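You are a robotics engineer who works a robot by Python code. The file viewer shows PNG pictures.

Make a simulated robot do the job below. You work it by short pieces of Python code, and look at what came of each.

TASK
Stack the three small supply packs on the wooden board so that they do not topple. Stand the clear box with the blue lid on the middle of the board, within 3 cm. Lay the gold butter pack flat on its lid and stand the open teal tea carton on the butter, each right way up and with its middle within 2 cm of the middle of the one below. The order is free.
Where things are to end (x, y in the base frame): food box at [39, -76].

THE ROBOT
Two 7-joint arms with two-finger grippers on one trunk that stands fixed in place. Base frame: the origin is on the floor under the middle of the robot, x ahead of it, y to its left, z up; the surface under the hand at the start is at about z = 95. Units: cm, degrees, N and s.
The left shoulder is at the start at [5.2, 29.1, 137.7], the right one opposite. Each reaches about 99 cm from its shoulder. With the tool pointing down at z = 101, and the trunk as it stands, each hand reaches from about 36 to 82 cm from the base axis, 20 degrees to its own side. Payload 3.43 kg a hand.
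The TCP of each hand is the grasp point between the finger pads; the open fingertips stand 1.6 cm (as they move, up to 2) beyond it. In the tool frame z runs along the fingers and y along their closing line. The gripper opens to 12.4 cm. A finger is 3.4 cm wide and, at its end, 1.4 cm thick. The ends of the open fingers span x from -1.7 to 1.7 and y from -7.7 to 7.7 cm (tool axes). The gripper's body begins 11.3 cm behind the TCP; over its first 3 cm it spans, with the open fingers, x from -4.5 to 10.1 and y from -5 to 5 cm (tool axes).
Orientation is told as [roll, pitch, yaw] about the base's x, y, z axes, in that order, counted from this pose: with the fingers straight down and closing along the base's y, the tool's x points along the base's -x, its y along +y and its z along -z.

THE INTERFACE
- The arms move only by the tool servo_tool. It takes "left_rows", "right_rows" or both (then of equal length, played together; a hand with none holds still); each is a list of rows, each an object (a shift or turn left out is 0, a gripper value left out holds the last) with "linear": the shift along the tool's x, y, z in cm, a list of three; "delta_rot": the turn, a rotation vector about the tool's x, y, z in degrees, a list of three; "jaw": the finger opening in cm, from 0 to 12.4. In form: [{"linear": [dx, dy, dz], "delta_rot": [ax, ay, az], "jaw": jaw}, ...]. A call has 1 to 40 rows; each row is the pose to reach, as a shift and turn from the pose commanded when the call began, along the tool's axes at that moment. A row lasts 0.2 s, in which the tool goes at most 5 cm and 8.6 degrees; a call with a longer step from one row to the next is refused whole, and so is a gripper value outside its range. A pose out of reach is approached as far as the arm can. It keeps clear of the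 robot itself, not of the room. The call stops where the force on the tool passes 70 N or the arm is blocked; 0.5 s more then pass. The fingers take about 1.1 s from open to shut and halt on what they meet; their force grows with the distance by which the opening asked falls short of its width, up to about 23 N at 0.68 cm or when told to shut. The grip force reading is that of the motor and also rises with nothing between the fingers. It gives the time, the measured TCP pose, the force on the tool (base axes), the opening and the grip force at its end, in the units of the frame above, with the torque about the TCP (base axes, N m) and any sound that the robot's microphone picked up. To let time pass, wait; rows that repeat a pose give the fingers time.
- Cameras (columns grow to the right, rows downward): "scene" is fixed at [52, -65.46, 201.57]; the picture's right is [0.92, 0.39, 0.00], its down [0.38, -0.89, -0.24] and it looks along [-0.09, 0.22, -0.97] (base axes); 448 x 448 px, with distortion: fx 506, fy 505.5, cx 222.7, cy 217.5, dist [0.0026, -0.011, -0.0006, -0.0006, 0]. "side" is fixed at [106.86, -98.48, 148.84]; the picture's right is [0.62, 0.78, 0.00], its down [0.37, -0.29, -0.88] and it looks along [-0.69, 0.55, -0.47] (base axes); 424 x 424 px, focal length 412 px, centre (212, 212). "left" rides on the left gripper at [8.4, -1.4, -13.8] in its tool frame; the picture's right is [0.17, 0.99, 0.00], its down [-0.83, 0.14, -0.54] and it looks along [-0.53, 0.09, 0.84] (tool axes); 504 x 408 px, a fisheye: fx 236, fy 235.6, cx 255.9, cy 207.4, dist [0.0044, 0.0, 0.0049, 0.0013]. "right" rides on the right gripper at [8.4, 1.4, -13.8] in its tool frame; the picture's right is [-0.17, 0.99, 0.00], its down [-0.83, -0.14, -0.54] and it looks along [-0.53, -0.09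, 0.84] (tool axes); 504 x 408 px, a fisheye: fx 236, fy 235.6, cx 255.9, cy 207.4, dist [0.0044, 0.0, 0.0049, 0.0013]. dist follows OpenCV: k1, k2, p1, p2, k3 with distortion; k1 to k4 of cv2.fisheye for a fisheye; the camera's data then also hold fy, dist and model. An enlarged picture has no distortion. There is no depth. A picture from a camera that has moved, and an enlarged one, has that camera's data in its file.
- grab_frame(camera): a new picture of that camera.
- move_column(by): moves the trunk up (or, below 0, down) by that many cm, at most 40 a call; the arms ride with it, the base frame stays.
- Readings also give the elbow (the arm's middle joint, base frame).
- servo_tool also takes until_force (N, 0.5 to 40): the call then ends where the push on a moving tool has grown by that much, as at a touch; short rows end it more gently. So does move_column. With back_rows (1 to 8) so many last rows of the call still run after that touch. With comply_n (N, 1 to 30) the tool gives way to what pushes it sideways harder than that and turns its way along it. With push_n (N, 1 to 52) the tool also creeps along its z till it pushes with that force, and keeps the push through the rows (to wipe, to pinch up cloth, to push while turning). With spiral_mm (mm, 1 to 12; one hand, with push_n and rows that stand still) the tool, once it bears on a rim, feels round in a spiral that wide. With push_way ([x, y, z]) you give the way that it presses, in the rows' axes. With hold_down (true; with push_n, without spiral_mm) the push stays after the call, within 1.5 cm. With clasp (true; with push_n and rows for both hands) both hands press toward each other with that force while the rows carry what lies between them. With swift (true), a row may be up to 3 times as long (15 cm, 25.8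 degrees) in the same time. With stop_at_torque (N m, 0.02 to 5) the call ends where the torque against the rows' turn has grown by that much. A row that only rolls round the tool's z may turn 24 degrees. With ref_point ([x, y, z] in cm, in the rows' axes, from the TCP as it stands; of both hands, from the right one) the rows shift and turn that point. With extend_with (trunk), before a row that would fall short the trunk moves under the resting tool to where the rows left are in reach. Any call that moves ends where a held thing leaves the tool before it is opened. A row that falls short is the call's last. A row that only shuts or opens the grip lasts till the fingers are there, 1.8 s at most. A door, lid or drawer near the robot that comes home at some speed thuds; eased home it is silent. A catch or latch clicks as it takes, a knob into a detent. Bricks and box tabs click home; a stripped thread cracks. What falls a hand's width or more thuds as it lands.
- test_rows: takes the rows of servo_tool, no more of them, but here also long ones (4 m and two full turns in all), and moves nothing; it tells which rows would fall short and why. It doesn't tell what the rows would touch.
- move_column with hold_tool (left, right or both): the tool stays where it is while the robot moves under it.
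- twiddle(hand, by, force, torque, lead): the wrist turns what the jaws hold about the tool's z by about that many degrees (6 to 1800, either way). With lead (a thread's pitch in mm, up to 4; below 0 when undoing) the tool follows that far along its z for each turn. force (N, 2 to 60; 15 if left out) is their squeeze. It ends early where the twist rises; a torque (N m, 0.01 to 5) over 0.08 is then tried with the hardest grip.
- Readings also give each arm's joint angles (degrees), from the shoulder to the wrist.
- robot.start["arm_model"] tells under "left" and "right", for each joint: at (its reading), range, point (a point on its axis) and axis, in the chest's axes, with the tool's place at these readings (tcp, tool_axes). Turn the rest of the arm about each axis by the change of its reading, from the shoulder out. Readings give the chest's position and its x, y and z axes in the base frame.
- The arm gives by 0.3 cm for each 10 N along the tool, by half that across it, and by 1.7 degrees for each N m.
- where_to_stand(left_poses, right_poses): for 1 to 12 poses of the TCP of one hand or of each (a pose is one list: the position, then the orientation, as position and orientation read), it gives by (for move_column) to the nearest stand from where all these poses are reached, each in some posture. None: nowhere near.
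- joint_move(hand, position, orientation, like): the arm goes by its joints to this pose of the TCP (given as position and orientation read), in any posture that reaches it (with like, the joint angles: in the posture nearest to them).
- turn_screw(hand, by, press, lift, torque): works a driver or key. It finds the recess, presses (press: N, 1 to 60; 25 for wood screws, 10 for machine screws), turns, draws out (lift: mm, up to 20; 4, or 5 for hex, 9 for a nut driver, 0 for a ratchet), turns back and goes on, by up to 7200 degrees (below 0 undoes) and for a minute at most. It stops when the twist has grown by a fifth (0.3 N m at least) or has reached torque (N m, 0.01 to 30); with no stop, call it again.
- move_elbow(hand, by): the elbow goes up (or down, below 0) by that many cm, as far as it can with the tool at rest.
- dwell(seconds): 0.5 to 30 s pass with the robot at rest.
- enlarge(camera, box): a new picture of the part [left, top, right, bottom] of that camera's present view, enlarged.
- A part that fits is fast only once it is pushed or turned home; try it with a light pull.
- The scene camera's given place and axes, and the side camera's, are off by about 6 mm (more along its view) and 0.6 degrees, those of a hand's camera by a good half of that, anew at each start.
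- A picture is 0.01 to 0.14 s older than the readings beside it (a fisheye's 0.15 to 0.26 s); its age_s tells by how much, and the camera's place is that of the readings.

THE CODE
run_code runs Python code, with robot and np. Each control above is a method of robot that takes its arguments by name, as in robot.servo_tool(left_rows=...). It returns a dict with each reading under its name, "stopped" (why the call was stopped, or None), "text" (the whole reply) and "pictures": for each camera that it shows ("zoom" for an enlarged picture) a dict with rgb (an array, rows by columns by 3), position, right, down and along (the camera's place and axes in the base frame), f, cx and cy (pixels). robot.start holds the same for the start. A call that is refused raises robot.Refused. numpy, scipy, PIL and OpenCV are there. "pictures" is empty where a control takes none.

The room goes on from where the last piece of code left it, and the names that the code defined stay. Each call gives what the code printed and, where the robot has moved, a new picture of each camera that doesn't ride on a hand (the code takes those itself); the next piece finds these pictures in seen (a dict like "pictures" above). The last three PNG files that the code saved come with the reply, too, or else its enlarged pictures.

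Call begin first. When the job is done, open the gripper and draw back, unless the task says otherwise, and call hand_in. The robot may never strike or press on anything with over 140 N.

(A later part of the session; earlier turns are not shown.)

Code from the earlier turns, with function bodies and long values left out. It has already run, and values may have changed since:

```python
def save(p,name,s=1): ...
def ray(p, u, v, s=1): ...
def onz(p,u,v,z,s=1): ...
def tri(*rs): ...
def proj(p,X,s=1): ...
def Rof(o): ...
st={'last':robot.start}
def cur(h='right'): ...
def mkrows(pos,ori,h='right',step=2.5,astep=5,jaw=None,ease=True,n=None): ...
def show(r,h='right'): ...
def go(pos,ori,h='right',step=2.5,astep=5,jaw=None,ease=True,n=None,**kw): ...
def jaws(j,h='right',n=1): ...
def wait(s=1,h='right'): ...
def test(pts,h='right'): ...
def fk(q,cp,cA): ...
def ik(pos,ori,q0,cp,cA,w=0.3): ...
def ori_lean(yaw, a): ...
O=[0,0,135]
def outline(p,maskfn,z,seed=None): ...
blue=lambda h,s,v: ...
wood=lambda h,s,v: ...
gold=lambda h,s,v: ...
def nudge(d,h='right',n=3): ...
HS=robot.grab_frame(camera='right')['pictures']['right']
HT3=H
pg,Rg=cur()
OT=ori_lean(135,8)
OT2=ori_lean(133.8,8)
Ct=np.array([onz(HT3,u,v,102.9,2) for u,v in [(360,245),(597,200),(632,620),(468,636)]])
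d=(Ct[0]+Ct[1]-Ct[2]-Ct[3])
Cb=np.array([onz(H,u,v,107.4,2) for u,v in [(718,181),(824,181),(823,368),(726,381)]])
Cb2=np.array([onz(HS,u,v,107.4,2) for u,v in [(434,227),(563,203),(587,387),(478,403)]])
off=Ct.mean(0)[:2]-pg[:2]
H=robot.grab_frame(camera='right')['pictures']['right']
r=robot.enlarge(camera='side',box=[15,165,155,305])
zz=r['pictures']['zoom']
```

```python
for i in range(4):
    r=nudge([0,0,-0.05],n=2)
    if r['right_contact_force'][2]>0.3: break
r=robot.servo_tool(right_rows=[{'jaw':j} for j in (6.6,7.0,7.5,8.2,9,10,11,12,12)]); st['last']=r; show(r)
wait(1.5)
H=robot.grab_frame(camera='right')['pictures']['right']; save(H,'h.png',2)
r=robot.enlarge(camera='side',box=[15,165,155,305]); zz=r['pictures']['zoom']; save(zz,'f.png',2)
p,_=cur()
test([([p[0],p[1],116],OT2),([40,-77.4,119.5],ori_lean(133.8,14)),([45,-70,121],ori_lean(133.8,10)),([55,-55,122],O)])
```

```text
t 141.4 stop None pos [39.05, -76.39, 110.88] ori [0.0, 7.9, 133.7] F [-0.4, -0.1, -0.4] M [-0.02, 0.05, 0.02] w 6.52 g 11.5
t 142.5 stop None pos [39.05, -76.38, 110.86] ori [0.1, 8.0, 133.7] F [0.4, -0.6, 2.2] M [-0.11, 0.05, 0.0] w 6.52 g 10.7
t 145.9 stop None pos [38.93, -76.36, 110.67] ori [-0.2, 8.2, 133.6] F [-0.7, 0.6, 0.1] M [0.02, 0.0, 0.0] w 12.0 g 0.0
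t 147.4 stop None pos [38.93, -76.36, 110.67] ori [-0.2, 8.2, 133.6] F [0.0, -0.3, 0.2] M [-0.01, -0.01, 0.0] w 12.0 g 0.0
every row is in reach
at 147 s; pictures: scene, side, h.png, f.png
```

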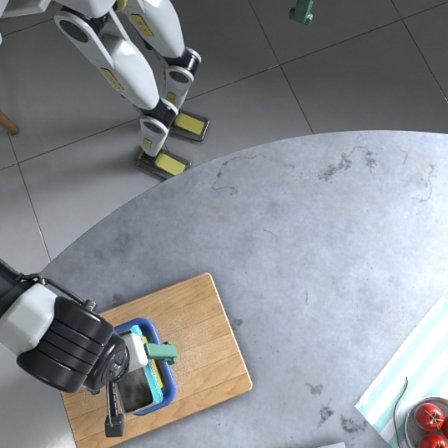

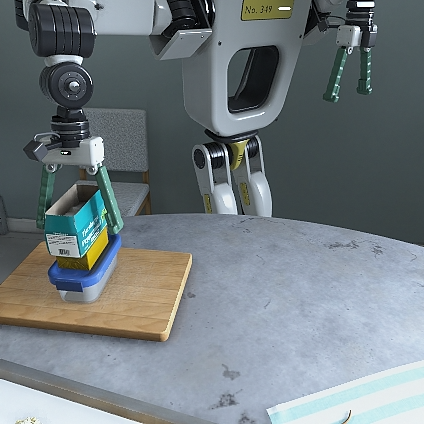

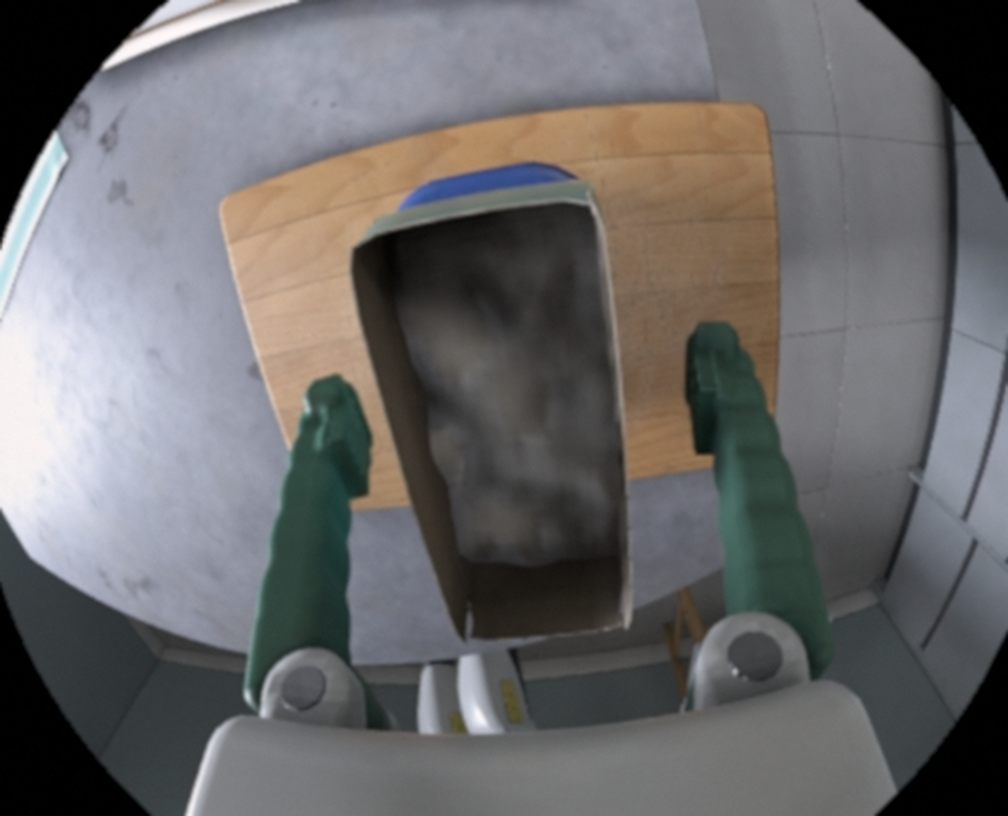

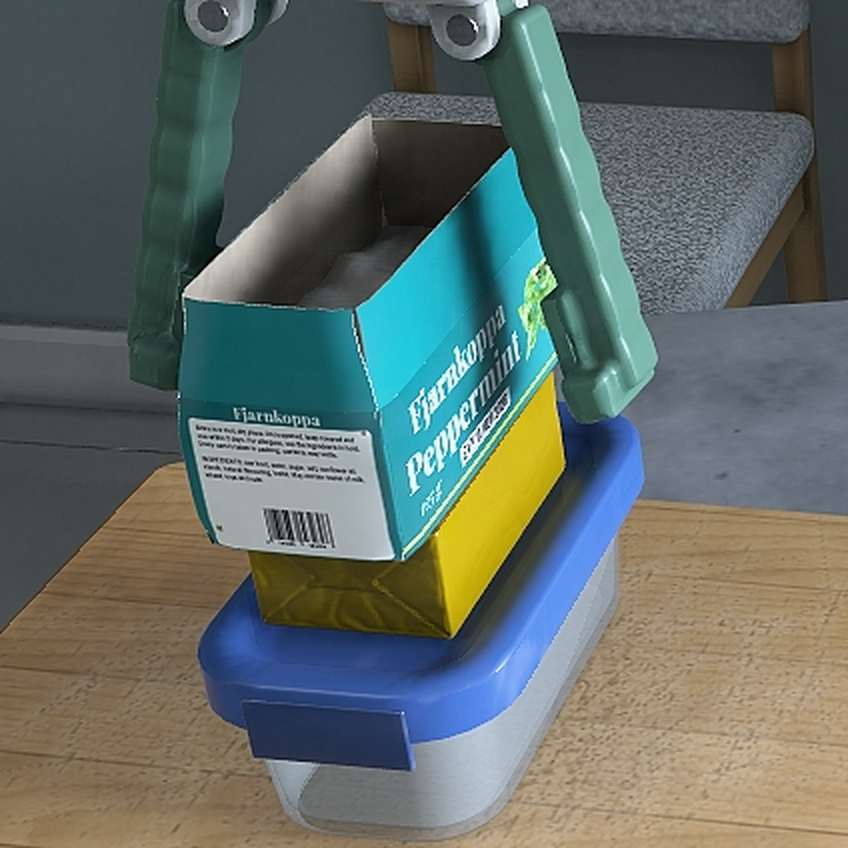

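```python
p,_=cur()
go([p[0],p[1],115.5],OT2,step=0.9,until_force=4)
print(st['last']['right_joint angles'])
test([([41.5,-79,120.5],ori_lean(133.8,13)),([47,-70,122],ori_lean(133.8,10)),([55,-55,122],O)])
go([41.5,-79,120.5],ori_lean(133.8,13),step=0.9,astep=2,until_force=4)
print(st['last']['right_joint angles'])
HF=robot.grab_frame(camera='right')['pictures']['right']; save(HF,'h.png',2)
r=robot.enlarge(camera='side',box=[5,145,165,305]); zz=r['pictures']['zoom']; save(zz,'f.png',2)
```

```text
t 150.6 stop None pos [38.93, -76.23, 115.6] ori [-0.1, 7.8, 134.2] F [-0.3, -0.6, 0.2] M [-0.02, 0.0, -0.03] w 12.0 g 0.0
[138.9, 81.1, -131.5, 76.7, -83.7, 1.1, -50.3]
every row is in reach
t 153.8 stop None pos [41.58, -79.08, 120.37] ori [0.3, 12.7, 133.6] F [-0.5, 0.0, -1.0] M [0.0, 0.01, 0.02] w 12.0 g 0.1
[148.2, 77.6, -136.6, 72.1, -84.1, 0.5, -52.5]
at 154 s; pictures: scene, side, h.png, f.png
```

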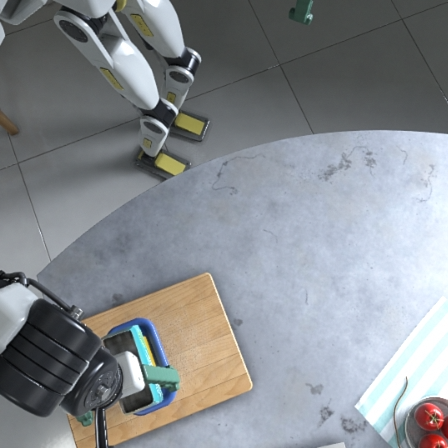

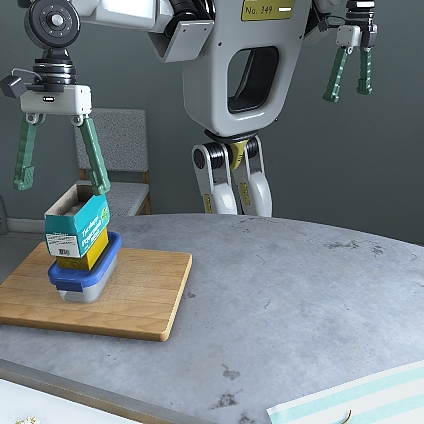

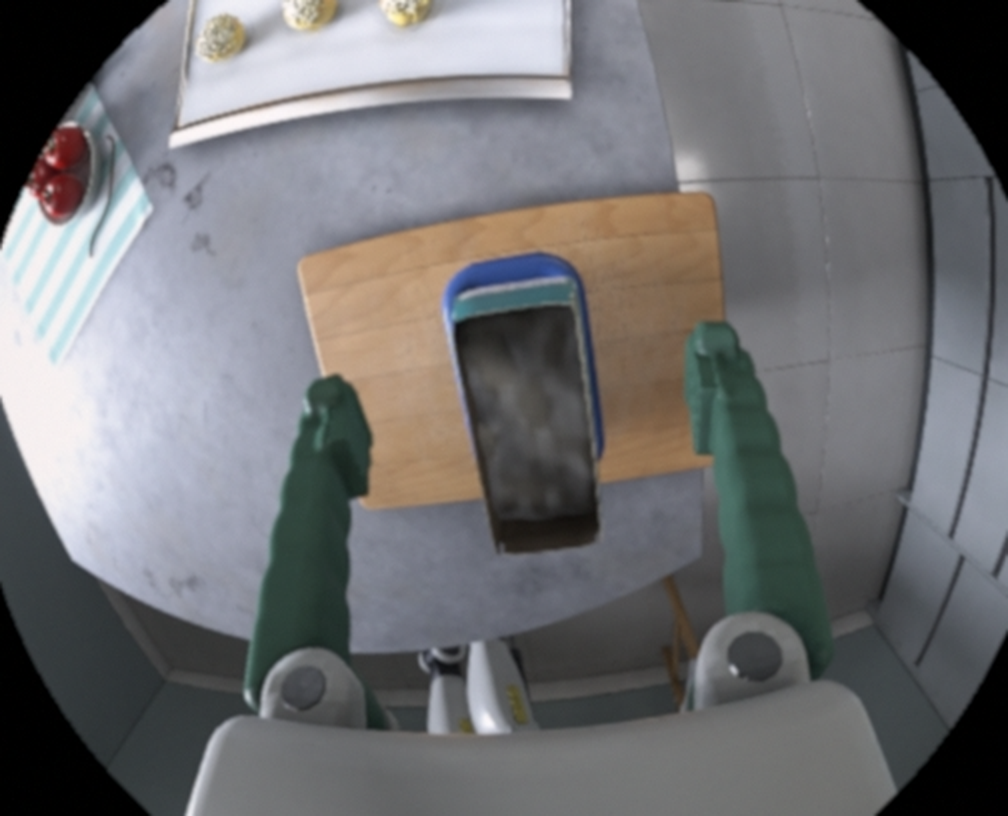

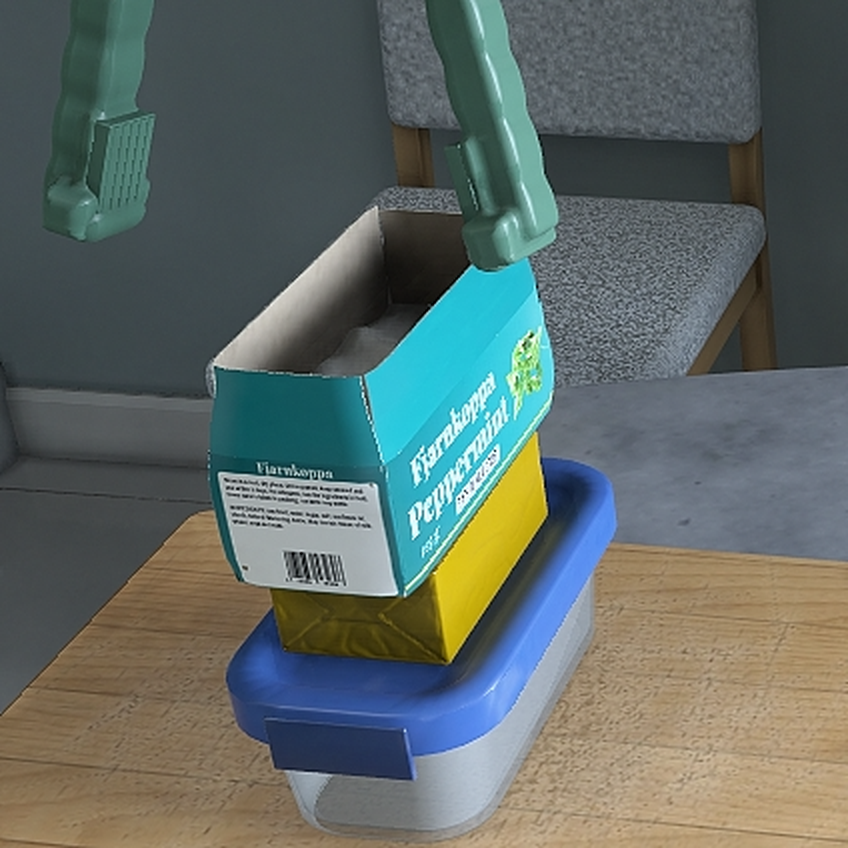

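```python
test([([49,-77,122],ori_lean(133.8,13)),([58,-50,123],ori_lean(135,5))])
go([49,-77,122],ori_lean(133.8,13),step=1.2)
go([58,-50,123],ori_lean(135,5),step=2.5,jaw=12.4)
wait(5)
F1=robot.enlarge(camera='scene',box=[85,305,205,425])['pictures']['zoom']; save(F1,'f1.png',2)
F2=robot.enlarge(camera='side',box=[20,175,150,305])['pictures']['zoom']; save(F2,'f2.png',2)
F3=robot.grab_frame(camera='right')['pictures']['right']; save(F3,'f3.png',2)
```

```text
every row is in reach
t 156.4 stop None pos [48.85, -77.02, 122.02] ori [-0.1, 13.3, 133.5] F [0.3, 0.0, -0.5] M [0.0, 0.03, -0.04] w 12.0 g 0.0
t 160.4 stop None pos [57.87, -49.98, 123.12] ori [-0.2, 5.3, 135.3] F [0.6, 0.5, -0.5] M [0.0, 0.03, 0.01] w 12.39 g 0.0
t 165.4 stop None pos [57.86, -50.0, 123.11] ori [-0.2, 5.3, 135.3] F [0.4, 0.2, -0.4] M [-0.02, -0.01, 0.02] w 12.39 g 0.0
at 165 s; pictures: scene, side, f1.png, f2.png, f3.png
```

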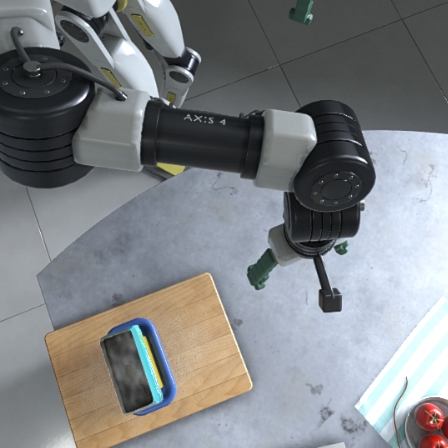

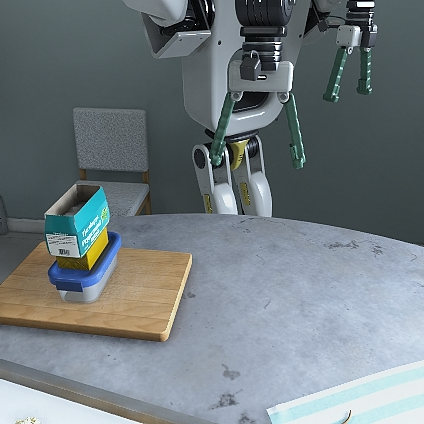

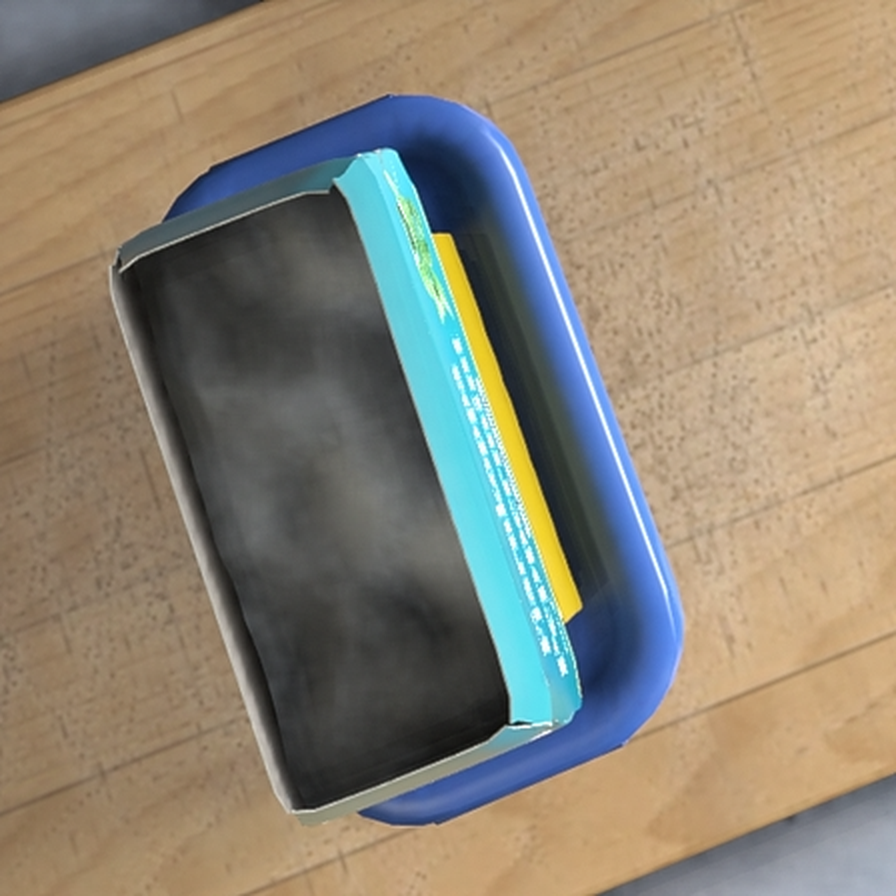

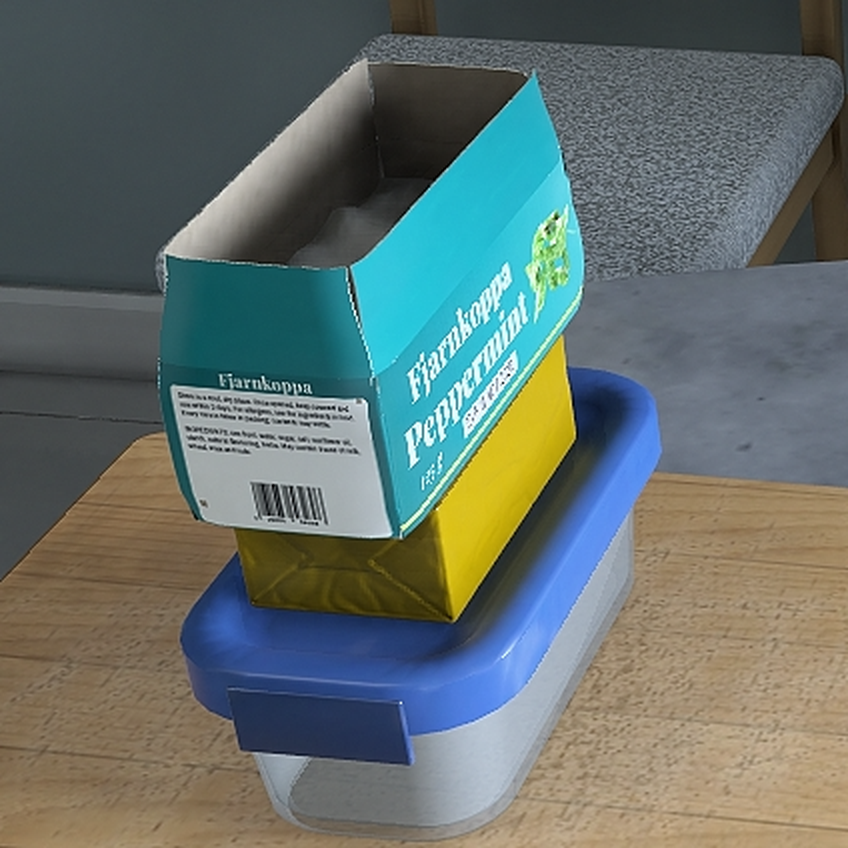

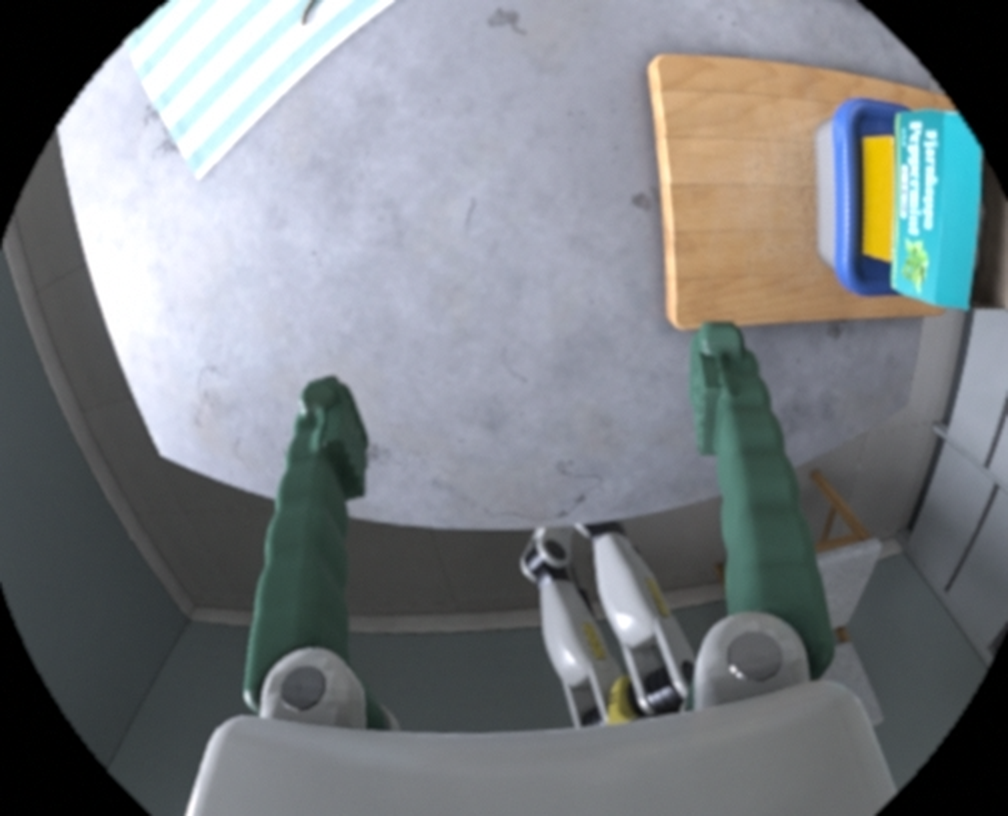

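```python
tea=np.array([tri(ray(F1,*a,2),ray(F2,*b,2))[0] for a,b in [((119,252),(366,60)),((337,178),(534,70)),((511,724),(354,266)),((291,811),(164,256))]])
print('tea rim',tea,tea.mean(0))
bb=np.array([tri(ray(F1,*a,2),ray(F2,*b,2))[0] for a,b in [((452,234),(576,438)),((582,608),(453,622))]]); print('butter lower edge',bb)
print('butter middle',bb.mean(0)[:2]-3.03*np.array([np.cos(np.radians(43.8)),np.sin(np.radians(43.8))]))
la=np.array([onz(F1,u,v,103.6,2) for u,v in [(212,167),(390,96),(622,745),(440,822)]]); print('box',la.mean(0))
print('board',(onz(seen['scene'],252.5,387.5,97.1)+onz(seen['scene'],44,335,97.1))/2)
```

```text
tea rim [[ 33.15 -73.15 116.04]
 [ 36.94 -69.69 116.1 ]
 [ 45.32 -78.57 116.04]
 [ 41.71 -82.1  115.98]] [ 39.28 -75.88 116.04]
butter lower edge [[ 38.09 -70.38 104.13]
 [ 44.82 -77.32 104.06]]
butter middle [ 39.27 -75.95]
box [ 39.54 -75.24 103.6 ]
board [ 39.56 -74.6   97.1 ]
at 165 s; pictures: none, as the robot has not moved
```

Request:
hand_in()

```text
Handed in.
```

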